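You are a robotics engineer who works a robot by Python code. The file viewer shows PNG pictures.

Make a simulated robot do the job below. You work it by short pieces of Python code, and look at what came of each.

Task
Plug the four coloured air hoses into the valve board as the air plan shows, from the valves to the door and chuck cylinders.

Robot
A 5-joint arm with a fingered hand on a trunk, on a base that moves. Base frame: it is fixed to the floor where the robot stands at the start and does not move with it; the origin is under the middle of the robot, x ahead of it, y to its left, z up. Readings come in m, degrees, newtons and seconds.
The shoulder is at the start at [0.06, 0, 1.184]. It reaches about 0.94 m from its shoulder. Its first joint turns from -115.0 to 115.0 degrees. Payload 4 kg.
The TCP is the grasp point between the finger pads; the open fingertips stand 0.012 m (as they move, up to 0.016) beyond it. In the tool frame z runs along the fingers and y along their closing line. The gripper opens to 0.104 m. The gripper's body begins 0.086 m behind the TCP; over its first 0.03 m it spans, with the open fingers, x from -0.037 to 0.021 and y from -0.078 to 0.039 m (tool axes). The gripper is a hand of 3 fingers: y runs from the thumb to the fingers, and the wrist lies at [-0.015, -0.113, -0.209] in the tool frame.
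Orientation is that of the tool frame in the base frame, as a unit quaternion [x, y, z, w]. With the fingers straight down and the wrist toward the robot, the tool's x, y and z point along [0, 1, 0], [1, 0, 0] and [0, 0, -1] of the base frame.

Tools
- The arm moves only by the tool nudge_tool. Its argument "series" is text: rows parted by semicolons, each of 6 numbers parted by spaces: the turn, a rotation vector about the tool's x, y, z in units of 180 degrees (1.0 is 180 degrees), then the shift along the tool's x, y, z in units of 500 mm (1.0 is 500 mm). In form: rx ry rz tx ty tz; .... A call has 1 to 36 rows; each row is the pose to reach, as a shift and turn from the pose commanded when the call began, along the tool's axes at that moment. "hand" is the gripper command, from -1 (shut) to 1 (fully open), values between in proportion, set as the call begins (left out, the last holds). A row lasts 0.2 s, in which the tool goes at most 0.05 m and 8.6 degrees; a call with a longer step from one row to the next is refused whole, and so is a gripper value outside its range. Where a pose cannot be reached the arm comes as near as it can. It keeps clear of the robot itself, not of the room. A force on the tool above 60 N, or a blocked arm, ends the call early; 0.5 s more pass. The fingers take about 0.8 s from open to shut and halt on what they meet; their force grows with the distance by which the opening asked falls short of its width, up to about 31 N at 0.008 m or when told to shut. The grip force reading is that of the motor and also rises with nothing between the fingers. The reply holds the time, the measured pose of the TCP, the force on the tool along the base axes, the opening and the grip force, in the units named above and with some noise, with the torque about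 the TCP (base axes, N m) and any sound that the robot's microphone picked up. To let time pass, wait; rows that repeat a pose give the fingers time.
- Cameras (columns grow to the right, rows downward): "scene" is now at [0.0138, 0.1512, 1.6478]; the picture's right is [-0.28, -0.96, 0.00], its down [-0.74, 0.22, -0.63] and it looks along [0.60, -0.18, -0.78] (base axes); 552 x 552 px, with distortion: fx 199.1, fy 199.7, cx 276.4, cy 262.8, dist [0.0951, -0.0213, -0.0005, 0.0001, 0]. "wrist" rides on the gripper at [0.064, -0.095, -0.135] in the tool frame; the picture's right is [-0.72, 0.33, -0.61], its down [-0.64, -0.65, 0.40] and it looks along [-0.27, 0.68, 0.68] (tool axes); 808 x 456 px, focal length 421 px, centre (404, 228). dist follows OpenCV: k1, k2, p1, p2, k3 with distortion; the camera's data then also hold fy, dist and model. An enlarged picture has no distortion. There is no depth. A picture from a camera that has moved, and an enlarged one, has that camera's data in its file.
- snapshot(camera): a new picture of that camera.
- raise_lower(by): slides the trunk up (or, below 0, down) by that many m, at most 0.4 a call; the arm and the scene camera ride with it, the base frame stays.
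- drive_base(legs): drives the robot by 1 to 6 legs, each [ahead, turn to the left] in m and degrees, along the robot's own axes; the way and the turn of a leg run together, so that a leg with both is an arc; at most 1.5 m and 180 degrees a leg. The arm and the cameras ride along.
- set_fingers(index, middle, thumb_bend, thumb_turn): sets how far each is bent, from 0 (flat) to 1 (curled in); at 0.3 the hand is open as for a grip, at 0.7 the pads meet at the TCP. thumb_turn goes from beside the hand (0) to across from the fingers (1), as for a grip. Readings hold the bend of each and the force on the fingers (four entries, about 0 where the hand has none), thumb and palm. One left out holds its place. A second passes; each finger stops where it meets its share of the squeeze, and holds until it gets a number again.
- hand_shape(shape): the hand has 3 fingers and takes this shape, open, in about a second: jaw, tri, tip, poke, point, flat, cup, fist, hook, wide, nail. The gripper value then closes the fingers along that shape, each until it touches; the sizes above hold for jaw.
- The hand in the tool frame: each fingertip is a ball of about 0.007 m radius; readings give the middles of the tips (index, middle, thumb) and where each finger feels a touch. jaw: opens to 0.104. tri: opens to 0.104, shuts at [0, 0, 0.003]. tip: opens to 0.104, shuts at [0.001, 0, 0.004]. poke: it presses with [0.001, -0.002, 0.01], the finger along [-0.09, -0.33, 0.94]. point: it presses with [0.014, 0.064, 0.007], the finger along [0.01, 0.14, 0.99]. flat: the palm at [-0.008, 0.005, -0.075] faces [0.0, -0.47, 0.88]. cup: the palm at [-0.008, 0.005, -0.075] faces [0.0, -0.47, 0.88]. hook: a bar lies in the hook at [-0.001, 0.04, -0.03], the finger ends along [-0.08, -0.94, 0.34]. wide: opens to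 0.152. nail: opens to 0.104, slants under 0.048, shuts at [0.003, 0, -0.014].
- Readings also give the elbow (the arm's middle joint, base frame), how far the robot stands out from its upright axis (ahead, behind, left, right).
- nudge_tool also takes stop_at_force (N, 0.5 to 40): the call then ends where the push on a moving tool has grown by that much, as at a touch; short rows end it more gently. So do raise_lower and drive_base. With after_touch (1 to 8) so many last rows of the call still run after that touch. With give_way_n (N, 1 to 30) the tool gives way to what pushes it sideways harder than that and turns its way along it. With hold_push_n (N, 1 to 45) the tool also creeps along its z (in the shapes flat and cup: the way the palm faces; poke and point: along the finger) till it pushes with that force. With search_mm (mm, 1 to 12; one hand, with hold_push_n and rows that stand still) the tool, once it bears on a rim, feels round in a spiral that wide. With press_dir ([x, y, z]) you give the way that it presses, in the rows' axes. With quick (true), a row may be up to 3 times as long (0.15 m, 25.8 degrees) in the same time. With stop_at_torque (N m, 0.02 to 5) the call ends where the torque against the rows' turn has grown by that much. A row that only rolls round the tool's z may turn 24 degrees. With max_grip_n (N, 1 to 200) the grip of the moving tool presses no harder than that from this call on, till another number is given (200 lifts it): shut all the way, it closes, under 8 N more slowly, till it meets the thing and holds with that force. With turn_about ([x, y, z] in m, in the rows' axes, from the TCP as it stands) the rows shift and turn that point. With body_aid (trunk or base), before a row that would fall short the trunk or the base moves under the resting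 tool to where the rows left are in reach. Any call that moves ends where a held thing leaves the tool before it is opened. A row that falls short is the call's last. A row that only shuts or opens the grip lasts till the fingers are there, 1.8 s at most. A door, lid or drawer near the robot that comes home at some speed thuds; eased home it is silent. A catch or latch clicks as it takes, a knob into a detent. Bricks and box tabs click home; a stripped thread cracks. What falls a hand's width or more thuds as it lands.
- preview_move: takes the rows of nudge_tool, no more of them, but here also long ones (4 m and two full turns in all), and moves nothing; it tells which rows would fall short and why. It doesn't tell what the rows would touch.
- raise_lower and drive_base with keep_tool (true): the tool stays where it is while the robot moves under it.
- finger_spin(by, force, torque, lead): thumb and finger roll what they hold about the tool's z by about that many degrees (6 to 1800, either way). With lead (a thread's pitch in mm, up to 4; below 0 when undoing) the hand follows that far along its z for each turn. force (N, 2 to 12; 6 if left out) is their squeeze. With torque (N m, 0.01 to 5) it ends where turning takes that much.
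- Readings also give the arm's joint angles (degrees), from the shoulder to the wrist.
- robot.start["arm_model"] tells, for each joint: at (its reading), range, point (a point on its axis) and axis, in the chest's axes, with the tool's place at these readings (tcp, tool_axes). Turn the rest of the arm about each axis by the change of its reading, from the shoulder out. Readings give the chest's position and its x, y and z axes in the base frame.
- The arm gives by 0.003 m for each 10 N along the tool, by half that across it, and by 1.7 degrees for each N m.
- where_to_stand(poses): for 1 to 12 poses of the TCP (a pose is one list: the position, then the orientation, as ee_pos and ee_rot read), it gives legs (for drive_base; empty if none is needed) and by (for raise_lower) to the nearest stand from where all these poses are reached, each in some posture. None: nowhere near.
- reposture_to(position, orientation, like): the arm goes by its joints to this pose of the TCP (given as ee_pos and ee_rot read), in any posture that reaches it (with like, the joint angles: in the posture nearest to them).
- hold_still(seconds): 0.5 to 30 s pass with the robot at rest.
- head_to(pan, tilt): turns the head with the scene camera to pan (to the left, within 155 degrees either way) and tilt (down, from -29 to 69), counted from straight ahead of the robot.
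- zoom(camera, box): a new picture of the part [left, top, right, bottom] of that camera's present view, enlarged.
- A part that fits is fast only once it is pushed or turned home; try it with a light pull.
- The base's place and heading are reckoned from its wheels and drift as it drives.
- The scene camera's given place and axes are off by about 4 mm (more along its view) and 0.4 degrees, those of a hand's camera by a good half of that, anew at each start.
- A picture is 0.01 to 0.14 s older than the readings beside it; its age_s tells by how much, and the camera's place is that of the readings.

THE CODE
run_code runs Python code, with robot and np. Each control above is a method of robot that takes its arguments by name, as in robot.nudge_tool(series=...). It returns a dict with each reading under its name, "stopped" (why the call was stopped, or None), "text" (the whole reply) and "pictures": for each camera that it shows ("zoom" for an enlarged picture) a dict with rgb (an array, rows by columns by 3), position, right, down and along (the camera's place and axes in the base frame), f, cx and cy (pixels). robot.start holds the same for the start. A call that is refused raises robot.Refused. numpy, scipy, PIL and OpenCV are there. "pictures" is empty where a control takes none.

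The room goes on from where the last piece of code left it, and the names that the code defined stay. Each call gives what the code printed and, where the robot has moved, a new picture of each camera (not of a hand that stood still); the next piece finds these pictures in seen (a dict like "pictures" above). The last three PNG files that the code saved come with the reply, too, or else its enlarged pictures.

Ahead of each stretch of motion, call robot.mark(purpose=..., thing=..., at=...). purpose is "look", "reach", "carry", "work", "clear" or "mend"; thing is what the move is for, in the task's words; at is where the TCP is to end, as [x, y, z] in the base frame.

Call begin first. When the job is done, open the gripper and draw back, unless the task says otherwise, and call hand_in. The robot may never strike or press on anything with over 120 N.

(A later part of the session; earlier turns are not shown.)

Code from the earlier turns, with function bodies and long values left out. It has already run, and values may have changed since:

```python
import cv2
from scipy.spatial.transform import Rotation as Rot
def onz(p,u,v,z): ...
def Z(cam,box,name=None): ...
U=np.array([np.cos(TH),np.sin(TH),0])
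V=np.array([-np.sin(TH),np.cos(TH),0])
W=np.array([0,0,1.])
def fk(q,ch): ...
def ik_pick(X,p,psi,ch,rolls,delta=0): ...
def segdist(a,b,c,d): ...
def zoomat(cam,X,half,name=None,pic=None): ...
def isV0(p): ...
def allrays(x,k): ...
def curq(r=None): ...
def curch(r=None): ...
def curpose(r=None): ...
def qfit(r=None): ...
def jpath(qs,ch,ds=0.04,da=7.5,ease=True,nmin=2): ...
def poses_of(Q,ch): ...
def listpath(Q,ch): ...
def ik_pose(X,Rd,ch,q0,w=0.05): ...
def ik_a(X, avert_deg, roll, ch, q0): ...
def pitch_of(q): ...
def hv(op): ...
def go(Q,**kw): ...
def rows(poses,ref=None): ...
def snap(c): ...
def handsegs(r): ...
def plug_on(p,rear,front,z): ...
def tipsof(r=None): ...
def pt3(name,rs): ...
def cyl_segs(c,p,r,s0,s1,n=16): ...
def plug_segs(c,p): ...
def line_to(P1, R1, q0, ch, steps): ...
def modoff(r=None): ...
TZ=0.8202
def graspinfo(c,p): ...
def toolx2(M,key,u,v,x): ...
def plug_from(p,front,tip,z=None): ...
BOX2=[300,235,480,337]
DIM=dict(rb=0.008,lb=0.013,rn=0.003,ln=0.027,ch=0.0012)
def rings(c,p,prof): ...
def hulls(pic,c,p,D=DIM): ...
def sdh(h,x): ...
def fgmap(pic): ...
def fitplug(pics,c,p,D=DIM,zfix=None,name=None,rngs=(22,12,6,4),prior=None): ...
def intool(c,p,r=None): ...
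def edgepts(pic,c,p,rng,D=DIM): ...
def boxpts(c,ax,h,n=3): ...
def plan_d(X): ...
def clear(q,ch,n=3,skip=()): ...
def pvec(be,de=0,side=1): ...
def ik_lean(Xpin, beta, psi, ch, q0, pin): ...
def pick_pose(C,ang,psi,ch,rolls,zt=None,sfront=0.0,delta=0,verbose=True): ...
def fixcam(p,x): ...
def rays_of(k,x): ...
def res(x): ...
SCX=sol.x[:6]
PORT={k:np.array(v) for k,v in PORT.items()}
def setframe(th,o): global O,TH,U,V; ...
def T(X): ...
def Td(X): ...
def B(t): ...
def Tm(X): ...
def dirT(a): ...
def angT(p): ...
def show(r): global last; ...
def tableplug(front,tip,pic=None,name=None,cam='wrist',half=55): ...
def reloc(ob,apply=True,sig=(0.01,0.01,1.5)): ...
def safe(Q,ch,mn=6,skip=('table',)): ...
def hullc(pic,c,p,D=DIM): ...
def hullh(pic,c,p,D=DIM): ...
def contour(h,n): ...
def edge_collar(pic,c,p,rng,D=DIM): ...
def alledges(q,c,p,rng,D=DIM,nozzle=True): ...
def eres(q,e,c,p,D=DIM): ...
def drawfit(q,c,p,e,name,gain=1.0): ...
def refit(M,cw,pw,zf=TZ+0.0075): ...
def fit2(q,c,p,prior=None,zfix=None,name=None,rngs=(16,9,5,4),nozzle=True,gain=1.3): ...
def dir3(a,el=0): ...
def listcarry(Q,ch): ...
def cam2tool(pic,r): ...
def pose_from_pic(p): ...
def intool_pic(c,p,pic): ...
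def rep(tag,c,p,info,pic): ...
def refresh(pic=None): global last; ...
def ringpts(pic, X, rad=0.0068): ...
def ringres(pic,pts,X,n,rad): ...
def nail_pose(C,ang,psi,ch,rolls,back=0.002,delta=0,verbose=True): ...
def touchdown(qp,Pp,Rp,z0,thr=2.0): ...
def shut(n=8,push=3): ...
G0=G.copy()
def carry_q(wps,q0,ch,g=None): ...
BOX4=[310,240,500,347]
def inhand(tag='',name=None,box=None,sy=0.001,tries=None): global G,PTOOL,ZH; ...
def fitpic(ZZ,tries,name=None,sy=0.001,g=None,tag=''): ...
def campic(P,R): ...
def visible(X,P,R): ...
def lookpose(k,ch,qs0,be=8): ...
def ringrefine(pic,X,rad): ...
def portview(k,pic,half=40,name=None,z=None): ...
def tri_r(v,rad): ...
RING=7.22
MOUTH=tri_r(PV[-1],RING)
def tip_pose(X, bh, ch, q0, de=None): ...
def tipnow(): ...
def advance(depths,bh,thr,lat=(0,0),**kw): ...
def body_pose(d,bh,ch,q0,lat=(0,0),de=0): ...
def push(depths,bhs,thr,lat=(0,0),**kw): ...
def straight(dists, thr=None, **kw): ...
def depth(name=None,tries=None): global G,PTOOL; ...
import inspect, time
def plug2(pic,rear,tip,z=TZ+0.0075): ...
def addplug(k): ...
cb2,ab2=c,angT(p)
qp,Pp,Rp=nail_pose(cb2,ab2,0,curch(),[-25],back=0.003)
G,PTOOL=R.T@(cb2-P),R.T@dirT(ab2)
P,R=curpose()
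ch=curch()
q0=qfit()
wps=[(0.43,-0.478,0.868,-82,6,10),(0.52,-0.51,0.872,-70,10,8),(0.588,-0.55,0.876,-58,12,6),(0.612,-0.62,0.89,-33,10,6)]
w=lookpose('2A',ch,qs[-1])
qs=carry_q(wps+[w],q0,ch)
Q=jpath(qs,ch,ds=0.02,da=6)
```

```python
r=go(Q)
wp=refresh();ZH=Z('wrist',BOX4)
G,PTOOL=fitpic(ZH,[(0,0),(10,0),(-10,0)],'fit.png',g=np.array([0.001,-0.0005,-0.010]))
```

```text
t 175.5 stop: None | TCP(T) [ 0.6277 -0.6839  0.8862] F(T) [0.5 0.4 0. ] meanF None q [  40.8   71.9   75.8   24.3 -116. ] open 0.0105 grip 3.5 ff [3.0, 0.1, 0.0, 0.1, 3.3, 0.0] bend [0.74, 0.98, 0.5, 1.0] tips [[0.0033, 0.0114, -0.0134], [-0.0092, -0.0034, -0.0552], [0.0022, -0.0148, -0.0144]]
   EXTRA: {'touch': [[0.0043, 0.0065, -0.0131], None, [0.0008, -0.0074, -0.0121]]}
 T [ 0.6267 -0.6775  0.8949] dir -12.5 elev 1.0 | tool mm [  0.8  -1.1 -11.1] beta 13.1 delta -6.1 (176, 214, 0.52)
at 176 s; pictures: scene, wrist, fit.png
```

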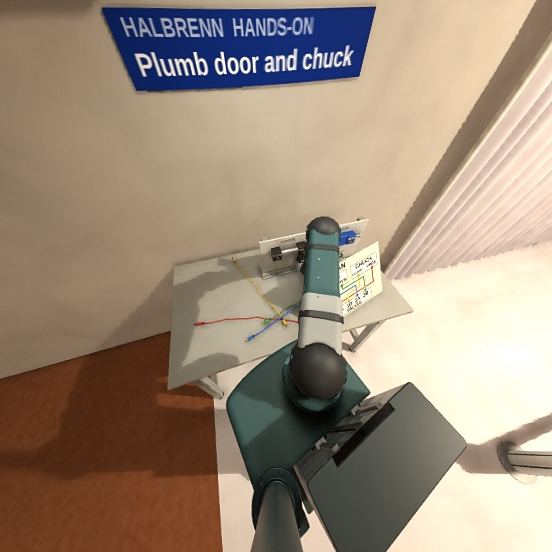

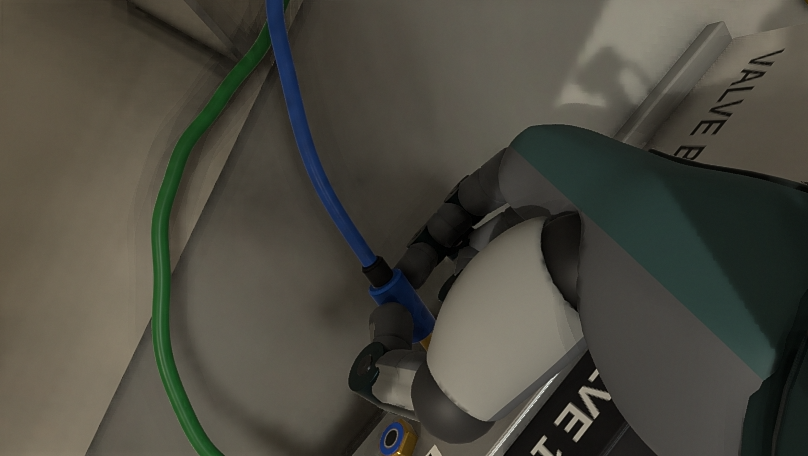

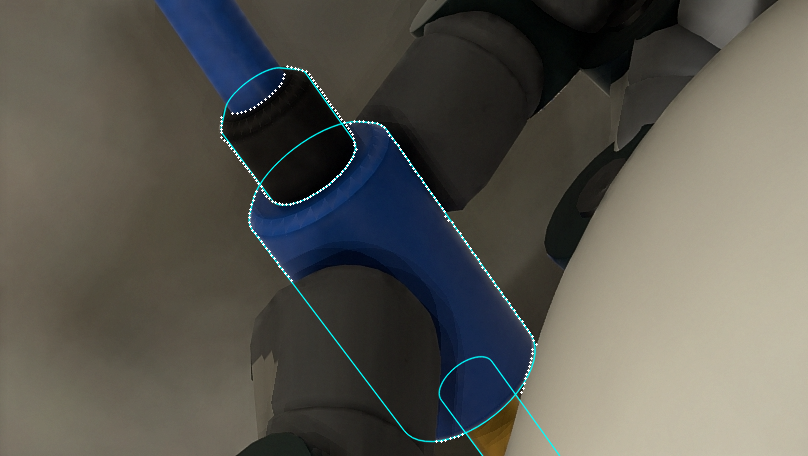

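```python
M2B=MOUTH.copy()
v=portview('2A',wp,name='port.png');M=tri_r(v,RING);print(T(M),'expected',T(M2B+0.048*V))
```

```text
2A dv,dz,r mm [-2.72 -2.28  7.34] inliers 150 150
[ 0.6712 -0.7261  0.8861] expected [ 0.6719 -0.7272  0.8866]
at 179 s; pictures: port.png
```

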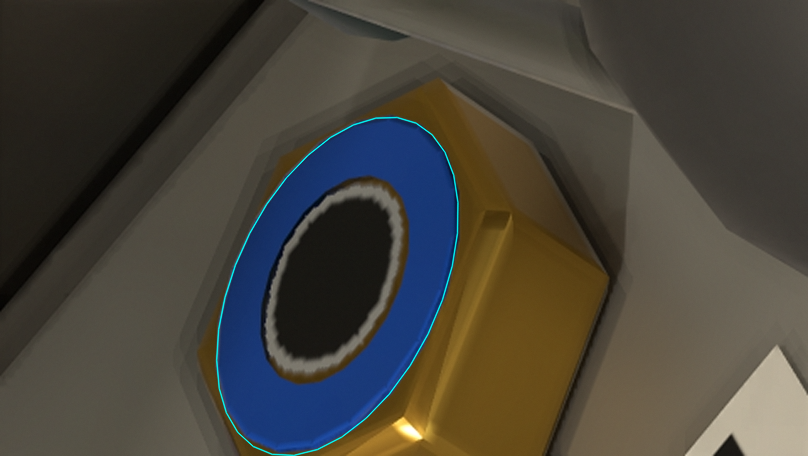

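```python
MOUTH=B([0.6716,-0.7264,0.8859])
ZH=Z('wrist',BOX4);refresh(ZH);G,PTOOL=fitpic(ZH,[(12,-5)])
def beta(): return np.degrees(np.arctan2(PTOOL[2],abs(PTOOL[0])))
ch=curch();q0=qfit();bh=max(beta(),4)
qe=tip_pose(MOUTH-0.005*U,bh,ch,q0);qm=tip_pose(MOUTH-0.011*U+0.012*V+0.003*W,bh,ch,q0)
Q=jpath([q0,qm,qe],ch,ds=0.016,da=5)
if safe(Q,ch):
    r=go(Q);depth('fit.png')
```

```text
T [ 0.6291 -0.6783  0.8942] dir -1.9 elev 10.5 | tool mm [-1.3 -1.3 -9.9] beta -0.7 delta -4.4 (156, 199, 0.52)
rows 6 least clearance (13, 'block', 'rod') at row 5
t 187.1 stop: None | TCP(T) [ 0.6386 -0.7363  0.8752] F(T) [-0.5  0.2 -1. ] meanF None q [  44.7   81.6   54.8   42.9 -125. ] open 0.0093 grip 3.7 ff [3.9, 0.0, 0.0, 0.1, 4.0, 0.0] bend [0.74, 0.98, 0.5, 1.0] tips [[0.0039, 0.0112, -0.0133], [-0.0089, -0.0033, -0.0545], [0.004, -0.0131, -0.0146]]
   EXTRA: {'touch': [[0.0043, 0.006, -0.0113], None, [0.0002, -0.0085, -0.007]]}
 T [ 0.6394 -0.7311  0.8835] dir -5.8 elev -4.1 | tool mm [-1.5 -1.  -8.9] beta 10.6 delta -6.1 (155, 188, 0.54)
tip - mouth (mm) [-4.9 -7.4 -4.4]
at 187 s; pictures: scene, wrist, fit.png
```

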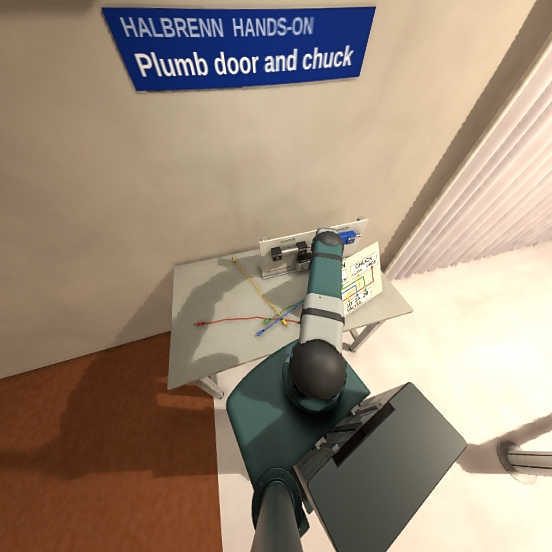

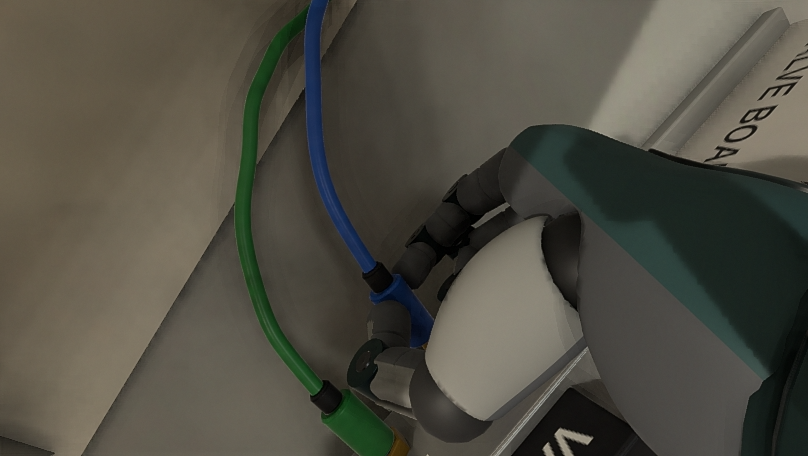

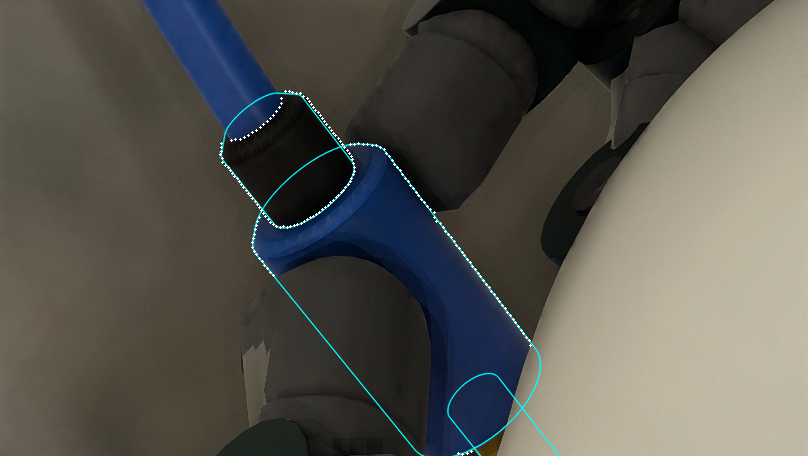

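```python
depth(tries=[(10,-6),(0,-3)])
ch=curch();q0=qfit();bh=max(beta(),4)
qe=tip_pose(MOUTH-0.003*U,bh,ch,q0)
Q=jpath([q0,qe],ch,ds=0.01,da=4)
if safe(Q,ch):
    r=go(Q);depth('fit.png',tries=[(beta(),-5),(0,-3)])
```

```text
T [ 0.6416 -0.7298  0.8844] dir -2.5 elev -5.2 | tool mm [-3.8 -0.9 -9.9] beta 9.5 delta -2.8 (153, 178, 0.57)
tip - mouth (mm) [-2.6 -4.6 -4. ]
rows 3 least clearance (16, 'block', 'rod') at row 0
t 194.8 stop: None | TCP(T) [ 0.6387 -0.7309  0.8769] F(T) [ 0.4 -0.4 -0.1] meanF None q [  44.4   77.3   64.9   31.1 -127.6] open 0.0076 grip 3.5 ff [2.9, 0.1, 0.0, 0.1, 2.9, 0.0] bend [0.74, 0.98, 0.5, 1.0] tips [[0.0029, 0.0113, -0.0136], [-0.0089, -0.0033, -0.0545], [0.0028, -0.0148, -0.0147]]
   EXTRA: {'touch': [[0.0042, 0.0045, -0.0114], None, [-0.0003, -0.0095, -0.0076]]}
 T [ 0.6433 -0.7277  0.8847] dir -4.8 elev -3.4 | tool mm [-4.8 -1.8 -7.3] beta 15.3 delta -4.4 (145, 172, 0.7)
tip - mouth (mm) [-1.  -3.5 -2.8]
at 195 s; pictures: scene, wrist, fit.png
```

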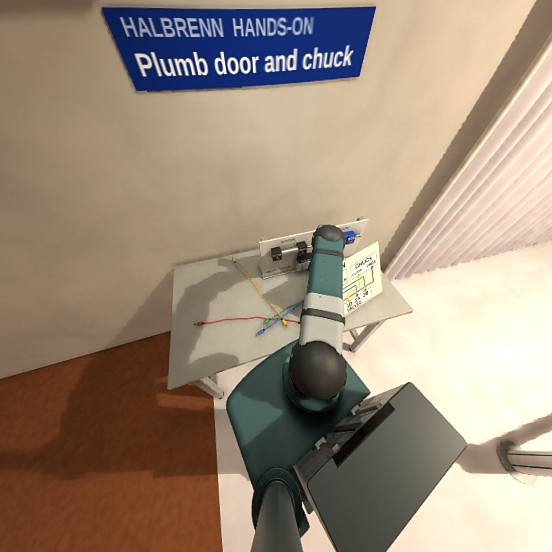

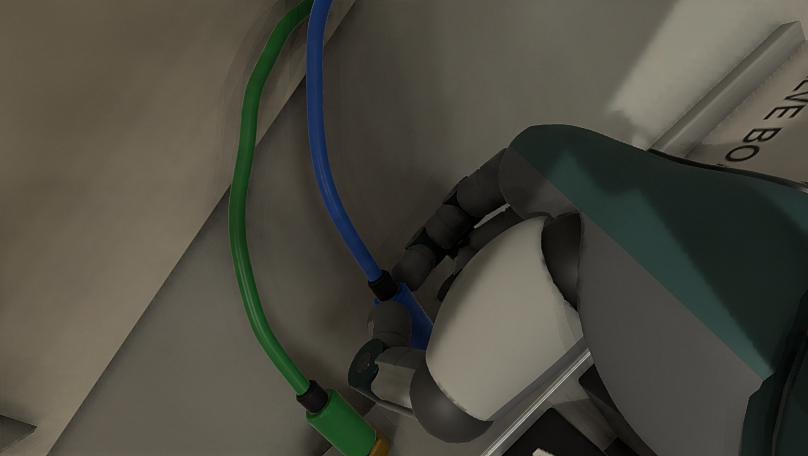

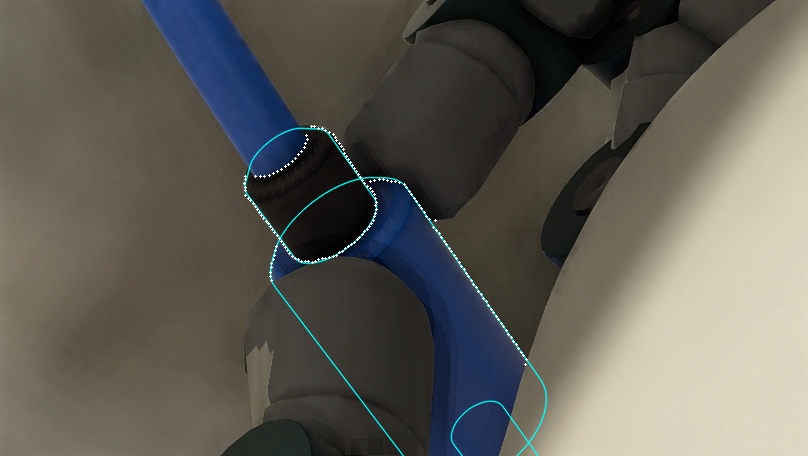

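```python
def quick(name=None,rngs=(20,9,5)):
    global G,PTOOL
    t0=time.time();ZA=Z('wrist',BOX4 if PTOOL[0]<0 else BOX2);refresh(ZA);P,R=curpose()
    pr=lambda c,p:np.array([((R.T@(c-P))[1]-G0[1])/0.001])
    c_,p_,info=fit2(ZA,P+R@G,R@PTOOL,prior=pr,name=name,nozzle=PTOOL[0]>0,rngs=rngs)
    G,PTOOL=rep('quick',c_,p_,info,ZA);print('tip - mouth (mm)',(Td(tipnow()-MOUTH)*1000).round(1),'%.1fs'%(time.time()-t0));return info
info=quick()
ch=curch();q=qfit();bh=float(np.clip(beta(),6,16))
Q=[]
for d in (-0.002,-0.001,0.0005,0.002,0.0035,0.005,0.0065):
    q=tip_pose(MOUTH+d*U,bh,ch,q);Q.append(q)
if info[0]>100:
    robot.mark(purpose='work',thing='blue hose into valve port 2A',at=fk(q,ch)[0].tolist())
    r=go(np.array(Q),stop_at_force=2.5);quick('fit.png')
```

```text
quick T [ 0.6432 -0.7297  0.882 ] dir -7.1 elev -7.5 | tool mm [-4.2 -1.5 -4. ] beta 19.9 delta -3.4 (160, 198, 0.55)
tip - mouth (mm) [-1.4 -6.7 -7.5] 17.3s
t 198.4 stop: stopped in row 2: the held thing left the tool; the commanded pose is now the measured one | TCP(T) [ 0.6394 -0.7289  0.8808] F(T) [0.  0.  0.6] meanF None q [  44.3   75.1   70.2   24.7 -130.2] open 0.0 grip 0.6 ff [0.0, 0.1, 0.0, 0.0, 0.1, 0.0] bend [0.76, 0.93, 0.5, 1.0] tips [[0.004, 0.0051, -0.0122], [-0.0092, -0.0042, -0.0481], [0.0032, -0.0086, -0.0154]]
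quick T [ 0.6382 -0.7174  0.8947] dir 25.8 elev -18.8 | tool mm [ -3.7  -0.4 -17.8] beta 10.4 delta 28.2 (9, 11, 0.63)
tip - mouth (mm) [-9.9 20.3 -0. ] 5.1s
at 198 s; pictures: scene, wrist, fit.png
```

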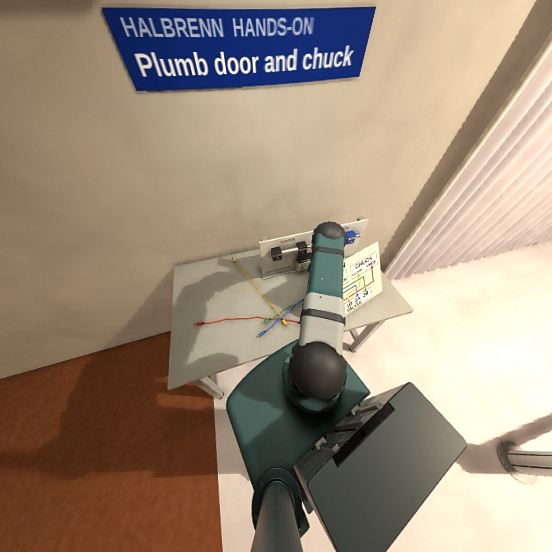

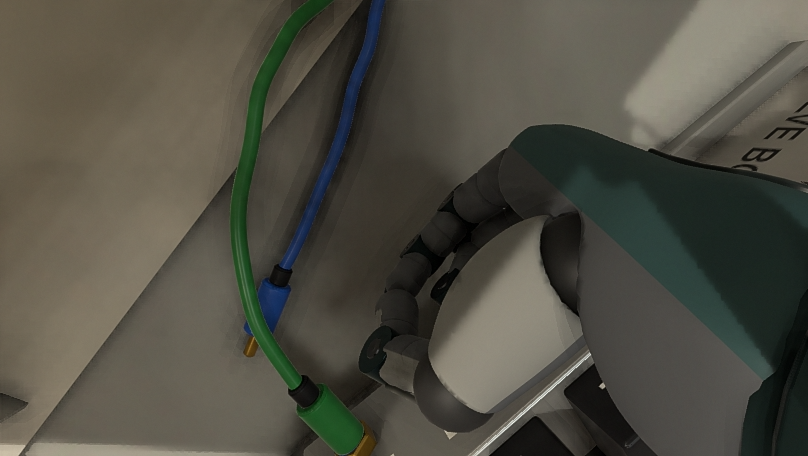

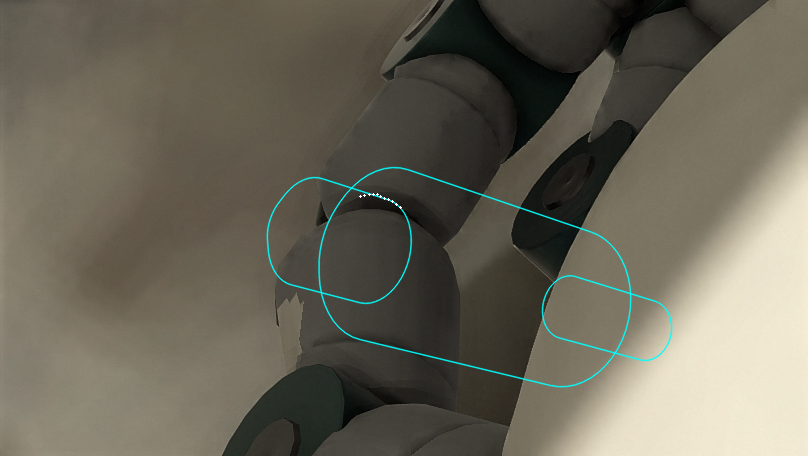

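```python
wp=refresh();c,an,L=plug2(wp,(277,282),(248,354));print(T(c),an,L)
zz=zoomat('wrist',c,70,'zz.png',wp)
t0=time.time()
c,p,info=fit2(zz,c,dirT(an),zfix=TZ+0.0075,name='fit.png',nozzle=True,rngs=(16,9,5,4));print(T(c),angT(p),info,time.time()-t0)
cb3,ab3=c,angT(p)
sp=snap('scene');spf=fixcam(sp,SCX)
zb=zoomat('scene',B([0.42,-0.38,0.828]),46,'zb.png',spf)
```

```text
[ 0.6234 -0.7768  0.8277] -58.98356597463712 0.04074358527259838
[ 0.6238 -0.7773  0.8276] -59.07629268142197 (184, 250, 0.49) 3.4981725215911865
at 199 s; pictures: zz.png, fit.png, zb.png
```

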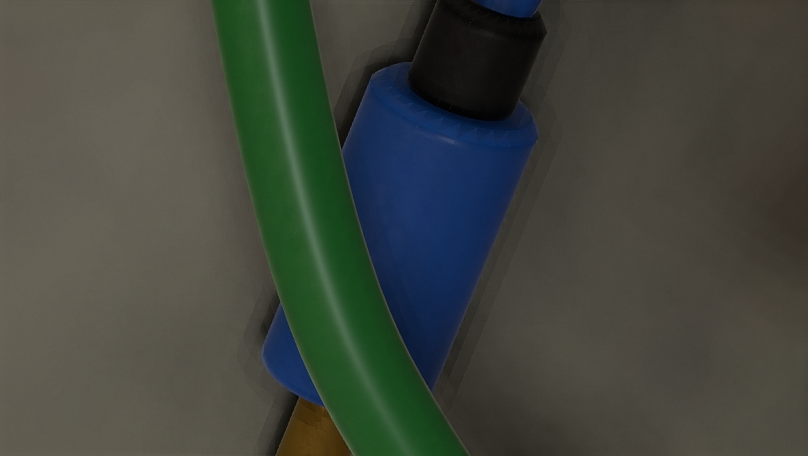

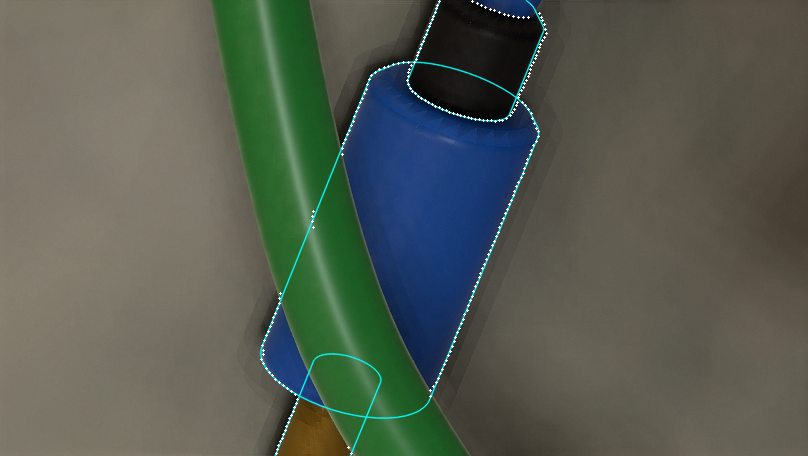

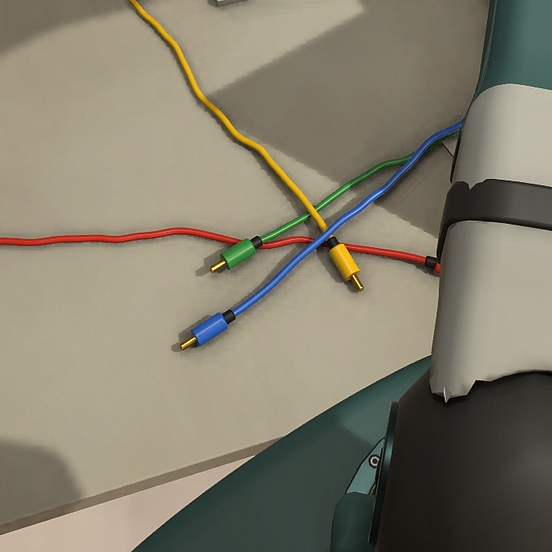

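```python
import linecache,re
ks=[k for k in linecache.cache if not k.startswith('/')]
print(len(ks),ks[:3],ks[-3:])
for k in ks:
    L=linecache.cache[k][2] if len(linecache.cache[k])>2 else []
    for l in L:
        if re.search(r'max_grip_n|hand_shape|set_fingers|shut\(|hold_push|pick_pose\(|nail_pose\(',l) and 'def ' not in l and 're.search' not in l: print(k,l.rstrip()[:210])
```

```text
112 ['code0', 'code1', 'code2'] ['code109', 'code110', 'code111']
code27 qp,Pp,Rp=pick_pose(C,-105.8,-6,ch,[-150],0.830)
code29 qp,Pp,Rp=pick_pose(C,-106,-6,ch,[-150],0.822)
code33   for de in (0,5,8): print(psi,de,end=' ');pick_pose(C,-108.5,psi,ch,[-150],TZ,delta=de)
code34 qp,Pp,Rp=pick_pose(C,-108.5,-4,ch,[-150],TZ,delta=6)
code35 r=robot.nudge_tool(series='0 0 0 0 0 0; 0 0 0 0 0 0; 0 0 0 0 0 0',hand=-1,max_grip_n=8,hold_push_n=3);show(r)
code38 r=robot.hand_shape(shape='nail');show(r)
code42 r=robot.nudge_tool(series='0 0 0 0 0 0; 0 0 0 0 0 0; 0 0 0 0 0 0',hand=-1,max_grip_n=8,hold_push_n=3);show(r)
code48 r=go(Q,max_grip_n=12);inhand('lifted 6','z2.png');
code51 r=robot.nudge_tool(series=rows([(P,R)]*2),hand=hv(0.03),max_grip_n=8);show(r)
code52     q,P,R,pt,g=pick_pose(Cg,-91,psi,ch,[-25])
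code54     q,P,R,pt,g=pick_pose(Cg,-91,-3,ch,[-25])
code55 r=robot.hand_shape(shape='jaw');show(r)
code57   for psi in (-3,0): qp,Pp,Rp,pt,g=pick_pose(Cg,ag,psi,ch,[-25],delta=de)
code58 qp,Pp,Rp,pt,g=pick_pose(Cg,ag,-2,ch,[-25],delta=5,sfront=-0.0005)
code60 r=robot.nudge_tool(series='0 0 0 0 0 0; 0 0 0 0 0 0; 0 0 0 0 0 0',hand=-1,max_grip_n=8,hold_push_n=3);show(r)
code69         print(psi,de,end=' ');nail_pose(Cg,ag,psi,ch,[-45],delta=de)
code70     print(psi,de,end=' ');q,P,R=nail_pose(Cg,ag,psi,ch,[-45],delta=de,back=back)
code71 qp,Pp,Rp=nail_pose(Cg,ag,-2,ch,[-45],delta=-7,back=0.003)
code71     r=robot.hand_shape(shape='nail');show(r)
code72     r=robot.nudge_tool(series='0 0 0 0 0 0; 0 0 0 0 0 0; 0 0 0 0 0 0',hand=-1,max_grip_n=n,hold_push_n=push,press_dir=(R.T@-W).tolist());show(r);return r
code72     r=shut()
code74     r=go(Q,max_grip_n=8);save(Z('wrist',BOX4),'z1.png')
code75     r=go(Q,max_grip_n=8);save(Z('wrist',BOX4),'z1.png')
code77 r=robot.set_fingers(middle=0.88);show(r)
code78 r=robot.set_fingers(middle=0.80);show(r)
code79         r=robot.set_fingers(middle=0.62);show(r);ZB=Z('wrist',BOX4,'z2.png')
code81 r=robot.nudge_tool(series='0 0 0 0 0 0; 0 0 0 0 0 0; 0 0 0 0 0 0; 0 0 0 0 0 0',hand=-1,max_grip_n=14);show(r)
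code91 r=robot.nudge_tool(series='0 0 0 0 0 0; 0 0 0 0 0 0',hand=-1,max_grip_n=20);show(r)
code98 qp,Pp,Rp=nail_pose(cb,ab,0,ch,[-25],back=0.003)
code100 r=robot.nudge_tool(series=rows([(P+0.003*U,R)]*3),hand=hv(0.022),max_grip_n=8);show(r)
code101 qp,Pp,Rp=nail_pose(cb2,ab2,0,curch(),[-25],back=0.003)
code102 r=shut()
at 199 s; pictures: none, as the robot has not moved
```

```python
print(DIM)
_ca=np.linspace(0,2*np.pi,48,endpoint=False)
def model_pts(o,c,p,nozzle,D=DIM):
    # silhouette sample points of the plug (3-D), a tangent for each, and the kind of edge
    d=c-o;e1=-(d-(d@p)*p);dist=np.linalg.norm(e1);e1/=dist;e2=np.cross(p,e1);behind=d@p>0
    X=[];Tn=[];N=[];K=[]
    def side(r,s0,s1,n,k):
        a=np.arccos(r/dist)
        for sg in(1,-1):
            nn=np.cos(a)*e1+sg*np.sin(a)*e2
            for s in np.linspace(s0,s1,n): X.append(c+s*p+r*nn);Tn.append(p);N.append(nn);K.append(k)
    def arc(r,s,a0,a1,n,k):
        for a in np.radians(np.linspace(a0,a1,n)):
            nn=np.cos(a)*e1+np.sin(a)*e2;X.append(c+s*p+r*nn);Tn.append(np.cross(p,nn));N.append(nn);K.append(k)
    side(D['rb'],-D['lb']+0.002,D['lb']-0.001,30,0)
    arc(D['rb'],D['lb'],-78,78,26,0) if behind else arc(D['rb'],D['lb'],102,258,26,0)
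    if behind:
        arc(D['rb']-0.001,-D['lb'],112,248,22,0)
        side(D['rc'],-D['lc']+0.0015,-D['lb']-0.0007,10,2);arc(D['rc'],-D['lb'],-80,80,22,2);arc(0.003,-D['lc'],-65,65,12,3)
    else:
        arc(D['rb'],-D['lb']+0.001,-78,78,22,0);side(D['rc'],-D['lc']+0.0015,-D['lb']-0.003,8,2)
    if nozzle:
        side(D['rn'],D['lb']+0.001,D['ln']-0.0015,16,1)
        arc(D['rn']-0.0006,D['ln'],-60,60,10,1) if behind else arc(D['rn']-0.001,D['ln'],115,245,10,1)
    X,Tn,N,K=map(np.array,(X,Tn,N,K))
    # drop points hidden by the other parts of the plug
    keep=np.ones(len(X),bool);r_=o-X;r_/=np.linalg.norm(r_,axis=1)[:,None]
    tt=np.linspace(0.0012,0.03,25);Y=X[:,None]+r_[:,None]*tt[None,:,None]-c;s=Y@p;rad=np.linalg.norm(Y-s[...,None]*p,axis=2)
    rr=np.where(np.abs(s)<D['lb']-0.0004,D['rb']-0.0004,np.where((s<-D['lb'])&(s>-D['lc']+0.0004),D['rc']-0.0004,np.where((s<-D['lc'])&(s>-0.045),0.0027,np.where((s>D['lb'])&(s<D['ln']),D['rn']-0.0004,0))))
    keep=~(rad<rr).any(1)
    return X[keep],Tn[keep],N[keep],K[keep]
def prj(pic,X):
    Y=X-pic['position'];z=Y@pic['along'];return np.c_[pic['cx']+pic['f']*(Y@pic['right'])/z,pic['cy']+pic['f']*(Y@pic['down'])/z]
def prep(pic):
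    im=cv2.GaussianBlur(pic['rgb'],(0,0),0.9).astype(np.float32);g=im/np.array([1.06,1.0,0.90],np.float32)
    mx=np.maximum(np.maximum(g[...,0],g[...,1]),g[...,2]);mn=np.minimum(np.minimum(g[...,0],g[...,1]),g[...,2])
    return np.dstack([im,(mx-mn)/(mx+25)]),np.log(mx+6)
def ffit(pic,c,p,prior=None,nozzle=False,rngs=(40,24,12,6,4),name=None,pre=None,zfix=None):
    A,Lg=pre or prep(pic);o=pic['position'];c=np.array(c,float);p=np.array(p,float)/np.linalg.norm(p);H_,W_=Lg.shape
    for rng in rngs:
        X,Tn,N,K=model_pts(o,c,p,nozzle);x=prj(pic,X);t=prj(pic,X+1e-4*Tn)-x;n=np.c_[t[:,1],-t[:,0]];n/=np.linalg.norm(n,axis=1)[:,None]
        n*=np.sign(((prj(pic,X+1e-4*N)-x)*n).sum(1))[:,None]
        ok=(x[:,0]>6)&(x[:,0]<W_-6)&(x[:,1]>6)&(x[:,1]<H_-6);X,x,n,K=X[ok],x[ok],n[ok],K[ok]
        t=np.arange(-rng-11,rng+11.01,1.0);xy=(x[:,None]+n[:,None]*t[None,:,None]).astype(np.float32)
        S=cv2.remap(A,xy[...,0],xy[...,1],cv2.INTER_LINEAR,borderMode=cv2.BORDER_REPLICATE);Lm=cv2.remap(Lg,xy[...,0],xy[...,1],cv2.INTER_LINEAR,borderMode=cv2.BORDER_REPLICATE)
        Gd=np.linalg.norm(np.gradient(S[...,:3],axis=1),axis=2);sat=S[...,3];J=np.arange(11,len(t)-11)
        sin_=np.max([sat[:,J-k] for k in range(2,11)],0);sout=np.mean([sat[:,J+k] for k in range(3,7)],0)
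        sc=np.where((sin_>0.25)&(sin_-sout>0.12)&(sout<0.33)&(Gd[:,J]>2.0),np.sqrt(Gd[:,J])*(sin_-sout),0)
        gl=np.gradient(Lm,axis=1)*np.where(K==3,-1,1)[:,None];dark=np.where((K==3)[:,None],sat[:,J+4],sat[:,J-4])<0.25
        s2=np.where((gl[:,J]>0.05)&dark,gl[:,J],0);sc=np.where((K>=2)[:,None],s2,sc)*np.exp(-0.5*(t[J]/(rng*1.2))**2)
        j=sc.argmax(1)+11;good=sc.max(1)>0;Gm=np.where((K>=2)[:,None],np.maximum(np.gradient(np.exp(Lm),axis=1)*np.where(K==3,-1,1)[:,None],0),Gd)
        idx=j[:,None]+np.arange(-2,3);w=np.take_along_axis(Gm,idx,1)**4+1e-9;off=(w*t[idx]).sum(1)/w.sum(1)
        X,x,n,K,off=X[good],x[good],n[good],K[good],off[good];e=x+n*off[:,None]
        if len(X)<20: return c,p,(0,len(X),9)
        a=np.cross(p,W);a/=np.linalg.norm(a);b=np.cross(a,p);Y=X-c
        def par(v):
            Rr=Rot.from_rotvec(0.02*(v[3]*np.cross(p,a)+v[4]*np.cross(p,b))).as_matrix();return c+v[:3]*0.001,Rr
        def res(v):
            cc,Rr=par(v);r1=((prj(pic,cc+Y@Rr.T)-e)*n).sum(1);ex=[v*0.05]
            if prior is not None: ex.append(prior(cc,Rr@p)*3)
            if zfix is not None: ex.append(np.r_[(cc[2]-zfix)*6000,(Rr@p)[2]*100])
            return np.concatenate([r1]+ex)
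        r0=res(np.zeros(5));Jm=np.array([(res(np.eye(5)[i]*0.01)-r0)/0.01 for i in range(5)]).T;v=np.zeros(5);m=len(X)
        for fs in (max(0.8,rng/2),max(0.8,rng/4),max(0.8,rng/7),max(0.8,rng/7),max(0.8,rng/7)):
            r=r0+Jm@v;w=np.ones(len(r));w[:m]=1/(1+(r[:m]/fs)**2);v=-np.linalg.solve(Jm.T@(Jm*w[:,None]),Jm.T@(w*r0))
        rr=res(v)[:m];c,Rr=par(v);p=Rr@p
    inl=np.abs(rr)<1.6
    if name: drawfit(pic,c,p,np.c_[e,K],name,1.3)
    return c,p,(int(inl.sum()),len(rr),round(float(np.sqrt(np.mean(rr[inl]**2))),2))
def fhand(pic,g,pts_,name=None,tag='',y0=-0.0008):
    P,R=pose_from_pic(pic);pre=prep(pic);pr=lambda c,p:np.array([((R.T@(c-0.002*p-P))[1]-y0)/0.001]);best=None
    for pt in pts_:
        o=ffit(pic,P+R@g,R@pt,prior=pr,nozzle=pt[0]>0,pre=pre)
        if best is None or o[2][0]>best[2][0]: best=o
    if name: ffit(pic,best[0],best[1],prior=pr,nozzle=pts_[0][0]>0,pre=pre,rngs=(4,),name=name)
    g,pt=rep(tag,*best,pic);return g,pt,best[2]
for nm in ('ZH','ZA','ZB','ZC','ZG'):
    pic=globals()[nm]
    for g0,b0 in (((0.001,-0.001,-0.011),8),((-0.002,-0.001,-0.008),0)):
        t0=time.time();fhand(pic,np.array(g0),[pvec(b0,0,-1)],tag=nm);print('   %.2fs'%(time.time()-t0))
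fhand(ZH,np.array([0.001,-0.001,-0.011]),[pvec(8,0,-1)],name='fit.png')
t0=time.time();print(T(ffit(zz,cb3+[0.001,0.002,0],dirT(ab3+5),nozzle=True,zfix=TZ+0.0075,name='fit2.png')[0]),time.time()-t0)
```

```text
{'rb': 0.0075, 'lb': 0.0135, 'rn': 0.003, 'ln': 0.0275, 'ch': 0.001, 'rc': np.float64(0.004516430771903161), 'lc': np.float64(0.022845807973078773), 'cc': np.float64(0.001315323402913504)}
ZH T [ 0.6294 -0.6783  0.8937] dir -1.9 elev 10.4 | tool mm [-1.6 -1.  -9.4] beta -0.6 delta -4.4 (78, 105, 0.72)
   0.12s
ZH T [ 0.6294 -0.6783  0.8937] dir -1.9 elev 10.4 | tool mm [-1.6 -1.  -9.4] beta -0.6 delta -4.4 (79, 105, 0.73)
   0.11s
ZA T [ 0.6469 -0.7747  0.8866] dir -1.8 elev 11.4 | tool mm [  3.2  -0.6 -14.2] beta 5.1 delta -9.0 (47, 63, 0.8)
   0.11s
ZA T [ 0.6516 -0.7766  0.884 ] dir 11.7 elev -17.2 | tool mm [ -0.8  -0.1 -10. ] beta 17.0 delta 20.4 (12, 31, 0.75)
   0.10s
ZB T [ 0.6458 -0.7741  0.8875] dir -2.0 elev 5.4 | tool mm [  4.3  -0.8 -15.4] beta 9.6 delta -5.0 (42, 57, 0.52)
   0.10s
ZB T [ 0.6511 -0.7759  0.8845] dir 13.1 elev -22.8 | tool mm [ -0.3  -0.  -11. ] beta 20.7 delta 24.9 (13, 25, 0.78)
   0.11s
ZC T [ 0.6579 -0.7738  0.8855] dir -2.0 elev -0.9 | tool mm [ -0.2  -0.8 -14.3] beta 13.8 delta -1.0 (79, 97, 0.67)
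   0.11s
ZC T [ 0.6588 -0.7759  0.8818] dir 12.3 elev -29.2 | tool mm [ -0.1   0.1 -10. ] beta 26.7 delta 28.0 (13, 28, 0.77)
   0.10s
ZG T [ 0.5563 -0.607   0.8257] dir -74.4 elev 30.3 | tool mm [  6.4  -0.8 -15.3] beta 16.1 delta -1.8 (0, 19, 9)
   0.10s
ZG T [ 0.5607 -0.6169  0.8223] dir -42.3 elev 26.3 | tool mm [ 1.6  0.1 -5.2] beta 17.9 delta 26.6 (11, 27, 0.97)
   0.10s
 T [ 0.6294 -0.6783  0.8937] dir -1.9 elev 10.4 | tool mm [-1.6 -1.  -9.4] beta -0.6 delta -4.4 (78, 105, 0.72)
[ 0.6238 -0.7773  0.8276] 0.447343111038208
at 199 s; pictures: fit.png, fit2.png
```

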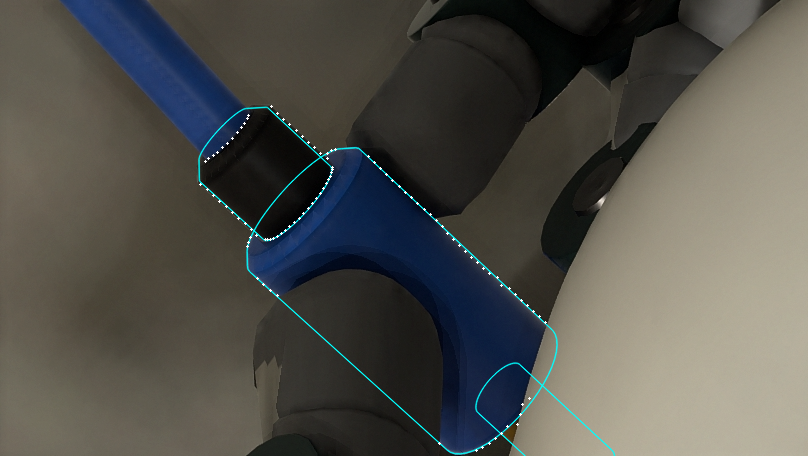

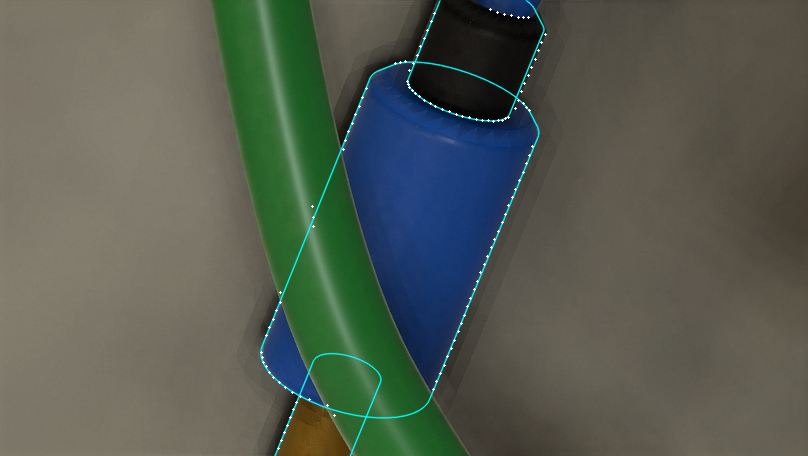

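```python
zbf=fixcam(zb,SCX)
cf,af,L=plug2(zbf,(225,319),(181,347));print('blue free',T(cf),af,L)
for nm,pts_ in (('blue',[(240,308),(280,277),(320,240),(360,207),(400,177),(420,150),(440,134),(462,125)]),('green',[(262,240),(300,220),(335,192),(380,168),(410,159),(440,143)]),('yellow',[(328,235),(300,200),(260,150),(235,135),(200,95),(175,45),(135,2)])):
    print(nm,[tuple(T(onz(zbf,*p,TZ+0.004))[:2].round(3).tolist()) for p in pts_])
for nm,pts_ in (('blue',[(287,262),(310,215),(335,160),(352,95),(372,45),(378,2)]),('green',[(262,100),(275,45),(320,2)])):
    print(nm,[tuple(T(onz(wp,*p,TZ+0.004))[:2].round(3).tolist()) for p in pts_])
refresh();ch=curch();q0=qfit();P,R=curpose()
qp,Pp,Rp=nail_pose(cf,af,0,ch,[0],back=0.001)
qh=ik_pose(Pp+[0,0,0.04],Rp,ch,qp)
G=np.array([0.001,-0.0006,-0.009]);PTOOL=pvec(0,0,-1)
qs=carry_q([(0.632,-0.69,0.902,-8,2,12),(0.620,-0.63,0.905,-28,8,12),(0.58,-0.535,0.905,-55,8,15),(0.48,-0.42,0.90,-68,4,8)],q0,ch)
Q=jpath(qs+[qh],ch)
for q in Q: print(q.round(0),T(fk(q,ch)[0]).round(3),clear(q,ch,2))
```

```text
blue free [ 0.3968 -0.3184  0.8277] 106.91794555174607 0.04120969771137472
blue [(0.408, -0.346), (0.424, -0.384), (0.445, -0.426), (0.464, -0.468), (0.481, -0.511), (0.501, -0.538), (0.511, -0.561), (0.514, -0.583)]
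green [(0.459, -0.379), (0.468, -0.415), (0.484, -0.452), (0.495, -0.497), (0.495, -0.526), (0.503, -0.557)]
yellow [(0.448, -0.434), (0.485, -0.42), (0.542, -0.4), (0.563, -0.382), (0.613, -0.361), (0.673, -0.351), (0.734, -0.325)]
blue [(0.613, -0.756), (0.6, -0.732), (0.586, -0.706), (0.566, -0.68), (0.553, -0.659), (0.539, -0.645)]
green [(0.545, -0.716), (0.529, -0.697), (0.526, -0.669)]
nail q [  3.   81.6 131.1 -69.8  -5.9] err 0.0000 beta -3.5 side 1.0 wrist [ 0.291 -0.357  1.024] [(209, 'forearm', 'plan'), (214, 'ring', 'plan'), (218, 'block', 'plan')]
[  44.   74.   72.   23. -127.] [ 0.638 -0.722  0.885] [(21, 'cam', 'plan'), (27, 'block', 'OPENblk')]
[  42.   72.   76.   21. -120.] [ 0.636 -0.707  0.892] [(20, 'cam', 'plan'), (22, 'ring', 'OPENport')]
[  41.   69.   80.   17. -112.] [ 0.632 -0.686  0.897] [(19, 'ring', 'OPENport'), (20, 'cam', 'plan')]
[  39.   68.   84.   13. -104.] [ 0.629 -0.667  0.898] [(22, 'ring', 'OPENport'), (23, 'cam', 'plan')]
[ 38.  66.  88.   9. -95.] [ 0.624 -0.647  0.898] [(26, 'cam', 'plan'), (27, 'palm', 'manifold')]
[ 36.  65.  93.   4. -87.] [ 0.618 -0.625  0.898] [(27, 'cam', 'plan'), (39, 'fingers', 'manifold')]
[ 35.  63.  97.  -2. -79.] [ 0.611 -0.604  0.898] [(30, 'cam', 'plan'), (45, 'stalk', 'plan')]
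[ 33.  62. 102.  -8. -71.] [ 0.603 -0.581  0.899] [(47, 'wrist', 'plan'), (48, 'palm', 'SHUTblk')]
[ 31.  61. 107. -14. -62.] [ 0.589 -0.554  0.899] [(44, 'wrist', 'plan'), (46, 'block', 'plan')]
[ 29.  60. 112. -18. -54.] [ 0.568 -0.524  0.896] [(51, 'wrist', 'plan'), (55, 'block', 'plan')]
[ 26.  59. 117. -21. -47.] [ 0.543 -0.496  0.893] [(65, 'wrist', 'plan'), (70, 'block', 'plan')]
[ 24.  58. 121. -24. -41.] [ 0.516 -0.469  0.891] [(71, 'fingers', 'table'), (84, 'wrist', 'plan')]
[ 21.  58. 126. -27. -35.] [ 0.49  -0.442  0.891] [(72, 'fingers', 'table'), (106, 'block', 'plan')]
[ 17.  58. 130. -34. -26.] [ 0.473 -0.408  0.891] [(74, 'fingers', 'table'), (116, 'palm', 'table')]
[ 13.  61. 133. -42. -20.] [ 0.454 -0.38   0.882] [(66, 'fingers', 'table'), (110, 'palm', 'table')]
[ 10.  65. 135. -51. -14.] [ 0.435 -0.358  0.871] [(56, 'fingers', 'table'), (102, 'palm', 'table')]
[  6.  69. 137. -59. -10.] [ 0.417 -0.34   0.862] [(48, 'fingers', 'table'), (95, 'palm', 'table')]
[  4.  73. 137. -66.  -7.] [ 0.405 -0.328  0.856] [(43, 'fingers', 'table'), (91, 'palm', 'table')]
[  3.  74. 137. -69.  -6.] [ 0.399 -0.322  0.854] [(40, 'fingers', 'table'), (90, 'palm', 'table')]
at 199 s; pictures: none, as the robot has not moved
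```

```python
robot.mark(purpose='mend',thing='blue hose (draw it back out from under the green one by its free plug)',at=Pp.tolist())
r=go(Q,hand=hv(0.024),max_grip_n=25)
def hoverfit(c0,a0,side,name='fit.png',half=60):
    wp=refresh();zz=zoomat('wrist',c0+(0.004 if side>0 else -0.006)*dirT(a0),half,None,wp);pre=prep(zz);best=None
    for da in (0,-8,8):
        for dl in (0,-0.003,0.003):
            o=ffit(zz,c0+dl*dirT(a0),dirT(a0+da),nozzle=True,zfix=TZ+0.0075,pre=pre)
            if best is None or o[2][0]>best[2][0]: best=o
    c,p,info=ffit(zz,best[0],best[1],nozzle=True,zfix=TZ+0.0075,pre=pre,rngs=(4,),name=name);print('plug',T(c),'dir %.1f'%angT(p),info);return c,angT(p)
cf2,af2=hoverfit(cf,af,1)
```

```text
t 203.0 stop: None | TCP(T) [ 0.4006 -0.3204  0.8551] F(T) [ 0.6  0.3 -0.1] meanF None q [  2.9  73.9 137.4 -68.1  -5.4] open 0.0244 grip 0.0 ff [0.0, 0.0, 0.0, 0.1, 0.1, 0.0] bend [0.71, 0.93, 0.5, 1.0] tips [[0.0013, 0.0188, -0.0129], [-0.0098, -0.004, -0.0471], [0.0033, -0.0198, -0.0146]]
plug [ 0.3995 -0.3155  0.8279] dir 107.5 (92, 98, 0.54)
at 203 s; pictures: scene, wrist, fit.png
```

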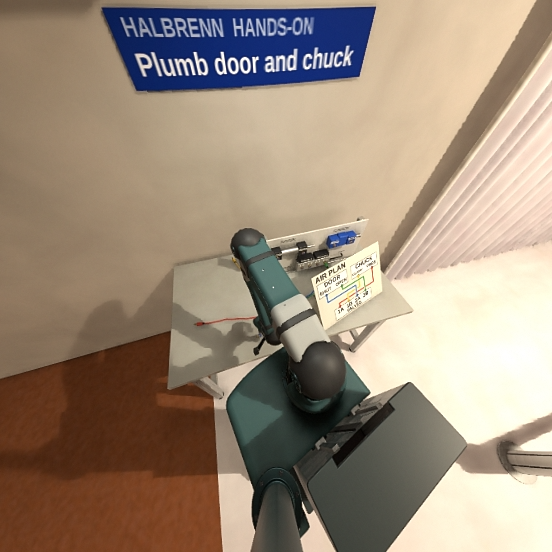

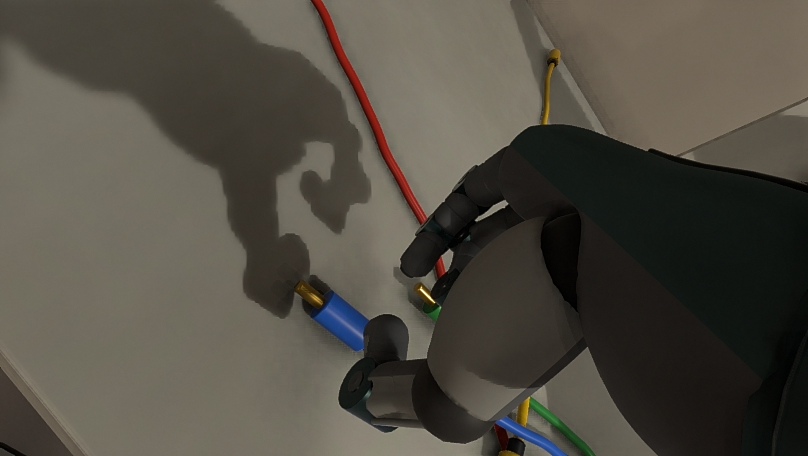

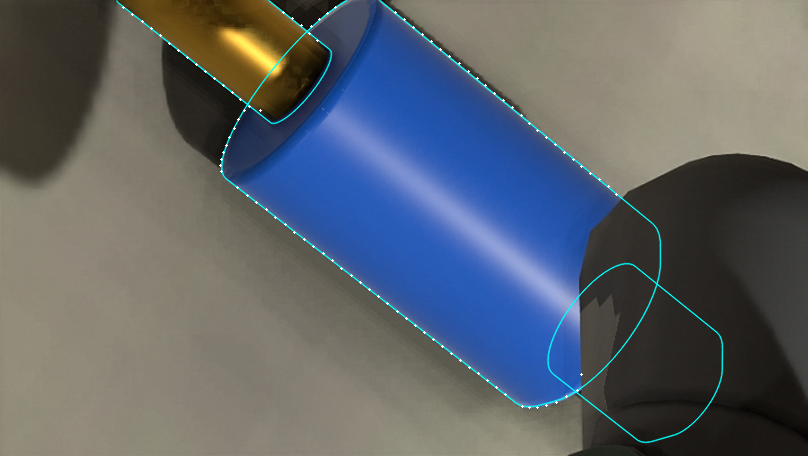

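```python
ch=curch();qp,Pp,Rp=nail_pose(cf2,af2,0,ch,[0],back=0.0)
def nailh(P,R): return min((P+R@np.array([0.003+x,y,-0.007]))[2] for x in(0,) for y in(-0.007,0.007))-TZ
Pg=Pp+[0,0,0.0035-nailh(Pp,Rp)]
r=go(line_to(Pg,Rp,qp,ch,[Pg+[0,0,z] for z in (0.03,0.018,0.008,0.002,0,0)]))
refresh();print('nail height',nailh(*curpose()))
r=robot.nudge_tool(series='0 0 0 0 0 0; 0 0 0 0 0 0; 0 0 0 0 0 0',hand=-1,max_grip_n=25);show(r)
ZA=Z('wrist',BOX2);refresh(ZA);P,R=curpose();print('nail height',nailh(P,R))
G,PTOOL,info=fhand(ZA,R.T@(cf2-P),[R.T@dirT(af2)],'fit.png')
```

```text
nail q [  2.5  81.3 130.7 -69.2  -5.9] err 0.0000 beta -3.6 side 1.0 wrist [ 0.294 -0.354  1.024] [(211, 'forearm', 'plan'), (217, 'ring', 'plan'), (219, 'wrist', 'plan')]
t 204.5 stop: None | TCP(T) [ 0.4016 -0.3213  0.814 ] F(T) [ 0.1 -0.9 -0.1] meanF None q [  2.8  81.  131.1 -69.4  -5.9] open 0.0244 grip 0.0 ff [0.0, 0.0, 0.0, 0.0, 0.0, 0.0] bend [0.71, 0.93, 0.5, 1.0] tips [[0.0013, 0.0188, -0.0129], [-0.0098, -0.004, -0.0471], [0.0033, -0.0198, -0.0146]]
nail height 0.0022600996913879623
t 206.0 stop: None | TCP(T) [ 0.4017 -0.3212  0.8139] F(T) [-0.  -0.5  0. ] meanF [-0.19  0.    0.31] q [  2.8  81.1 131.1 -69.4  -5.9] open 0.0081 grip 25.4 ff [21.2, 0.0, 0.0, 0.0, 21.3, 0.0] bend [0.74, 0.97, 0.5, 1.0] tips [[0.0023, 0.0106, -0.0142], [-0.0085, -0.0033, -0.0538], [0.0028, -0.013, -0.0156]]
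   EXTRA: {'touch': [[0.0032, 0.0055, -0.0118], None, [0.0021, -0.0083, -0.0138]]}
nail height 0.002181035086045058
 T [ 0.3993 -0.3137  0.8289] dir 107.2 elev -3.0 | tool mm [  3.4  -0.7 -13.5] beta -0.5 delta -0.1 (109, 124, 0.51)
at 206 s; pictures: scene, wrist, fit.png
```

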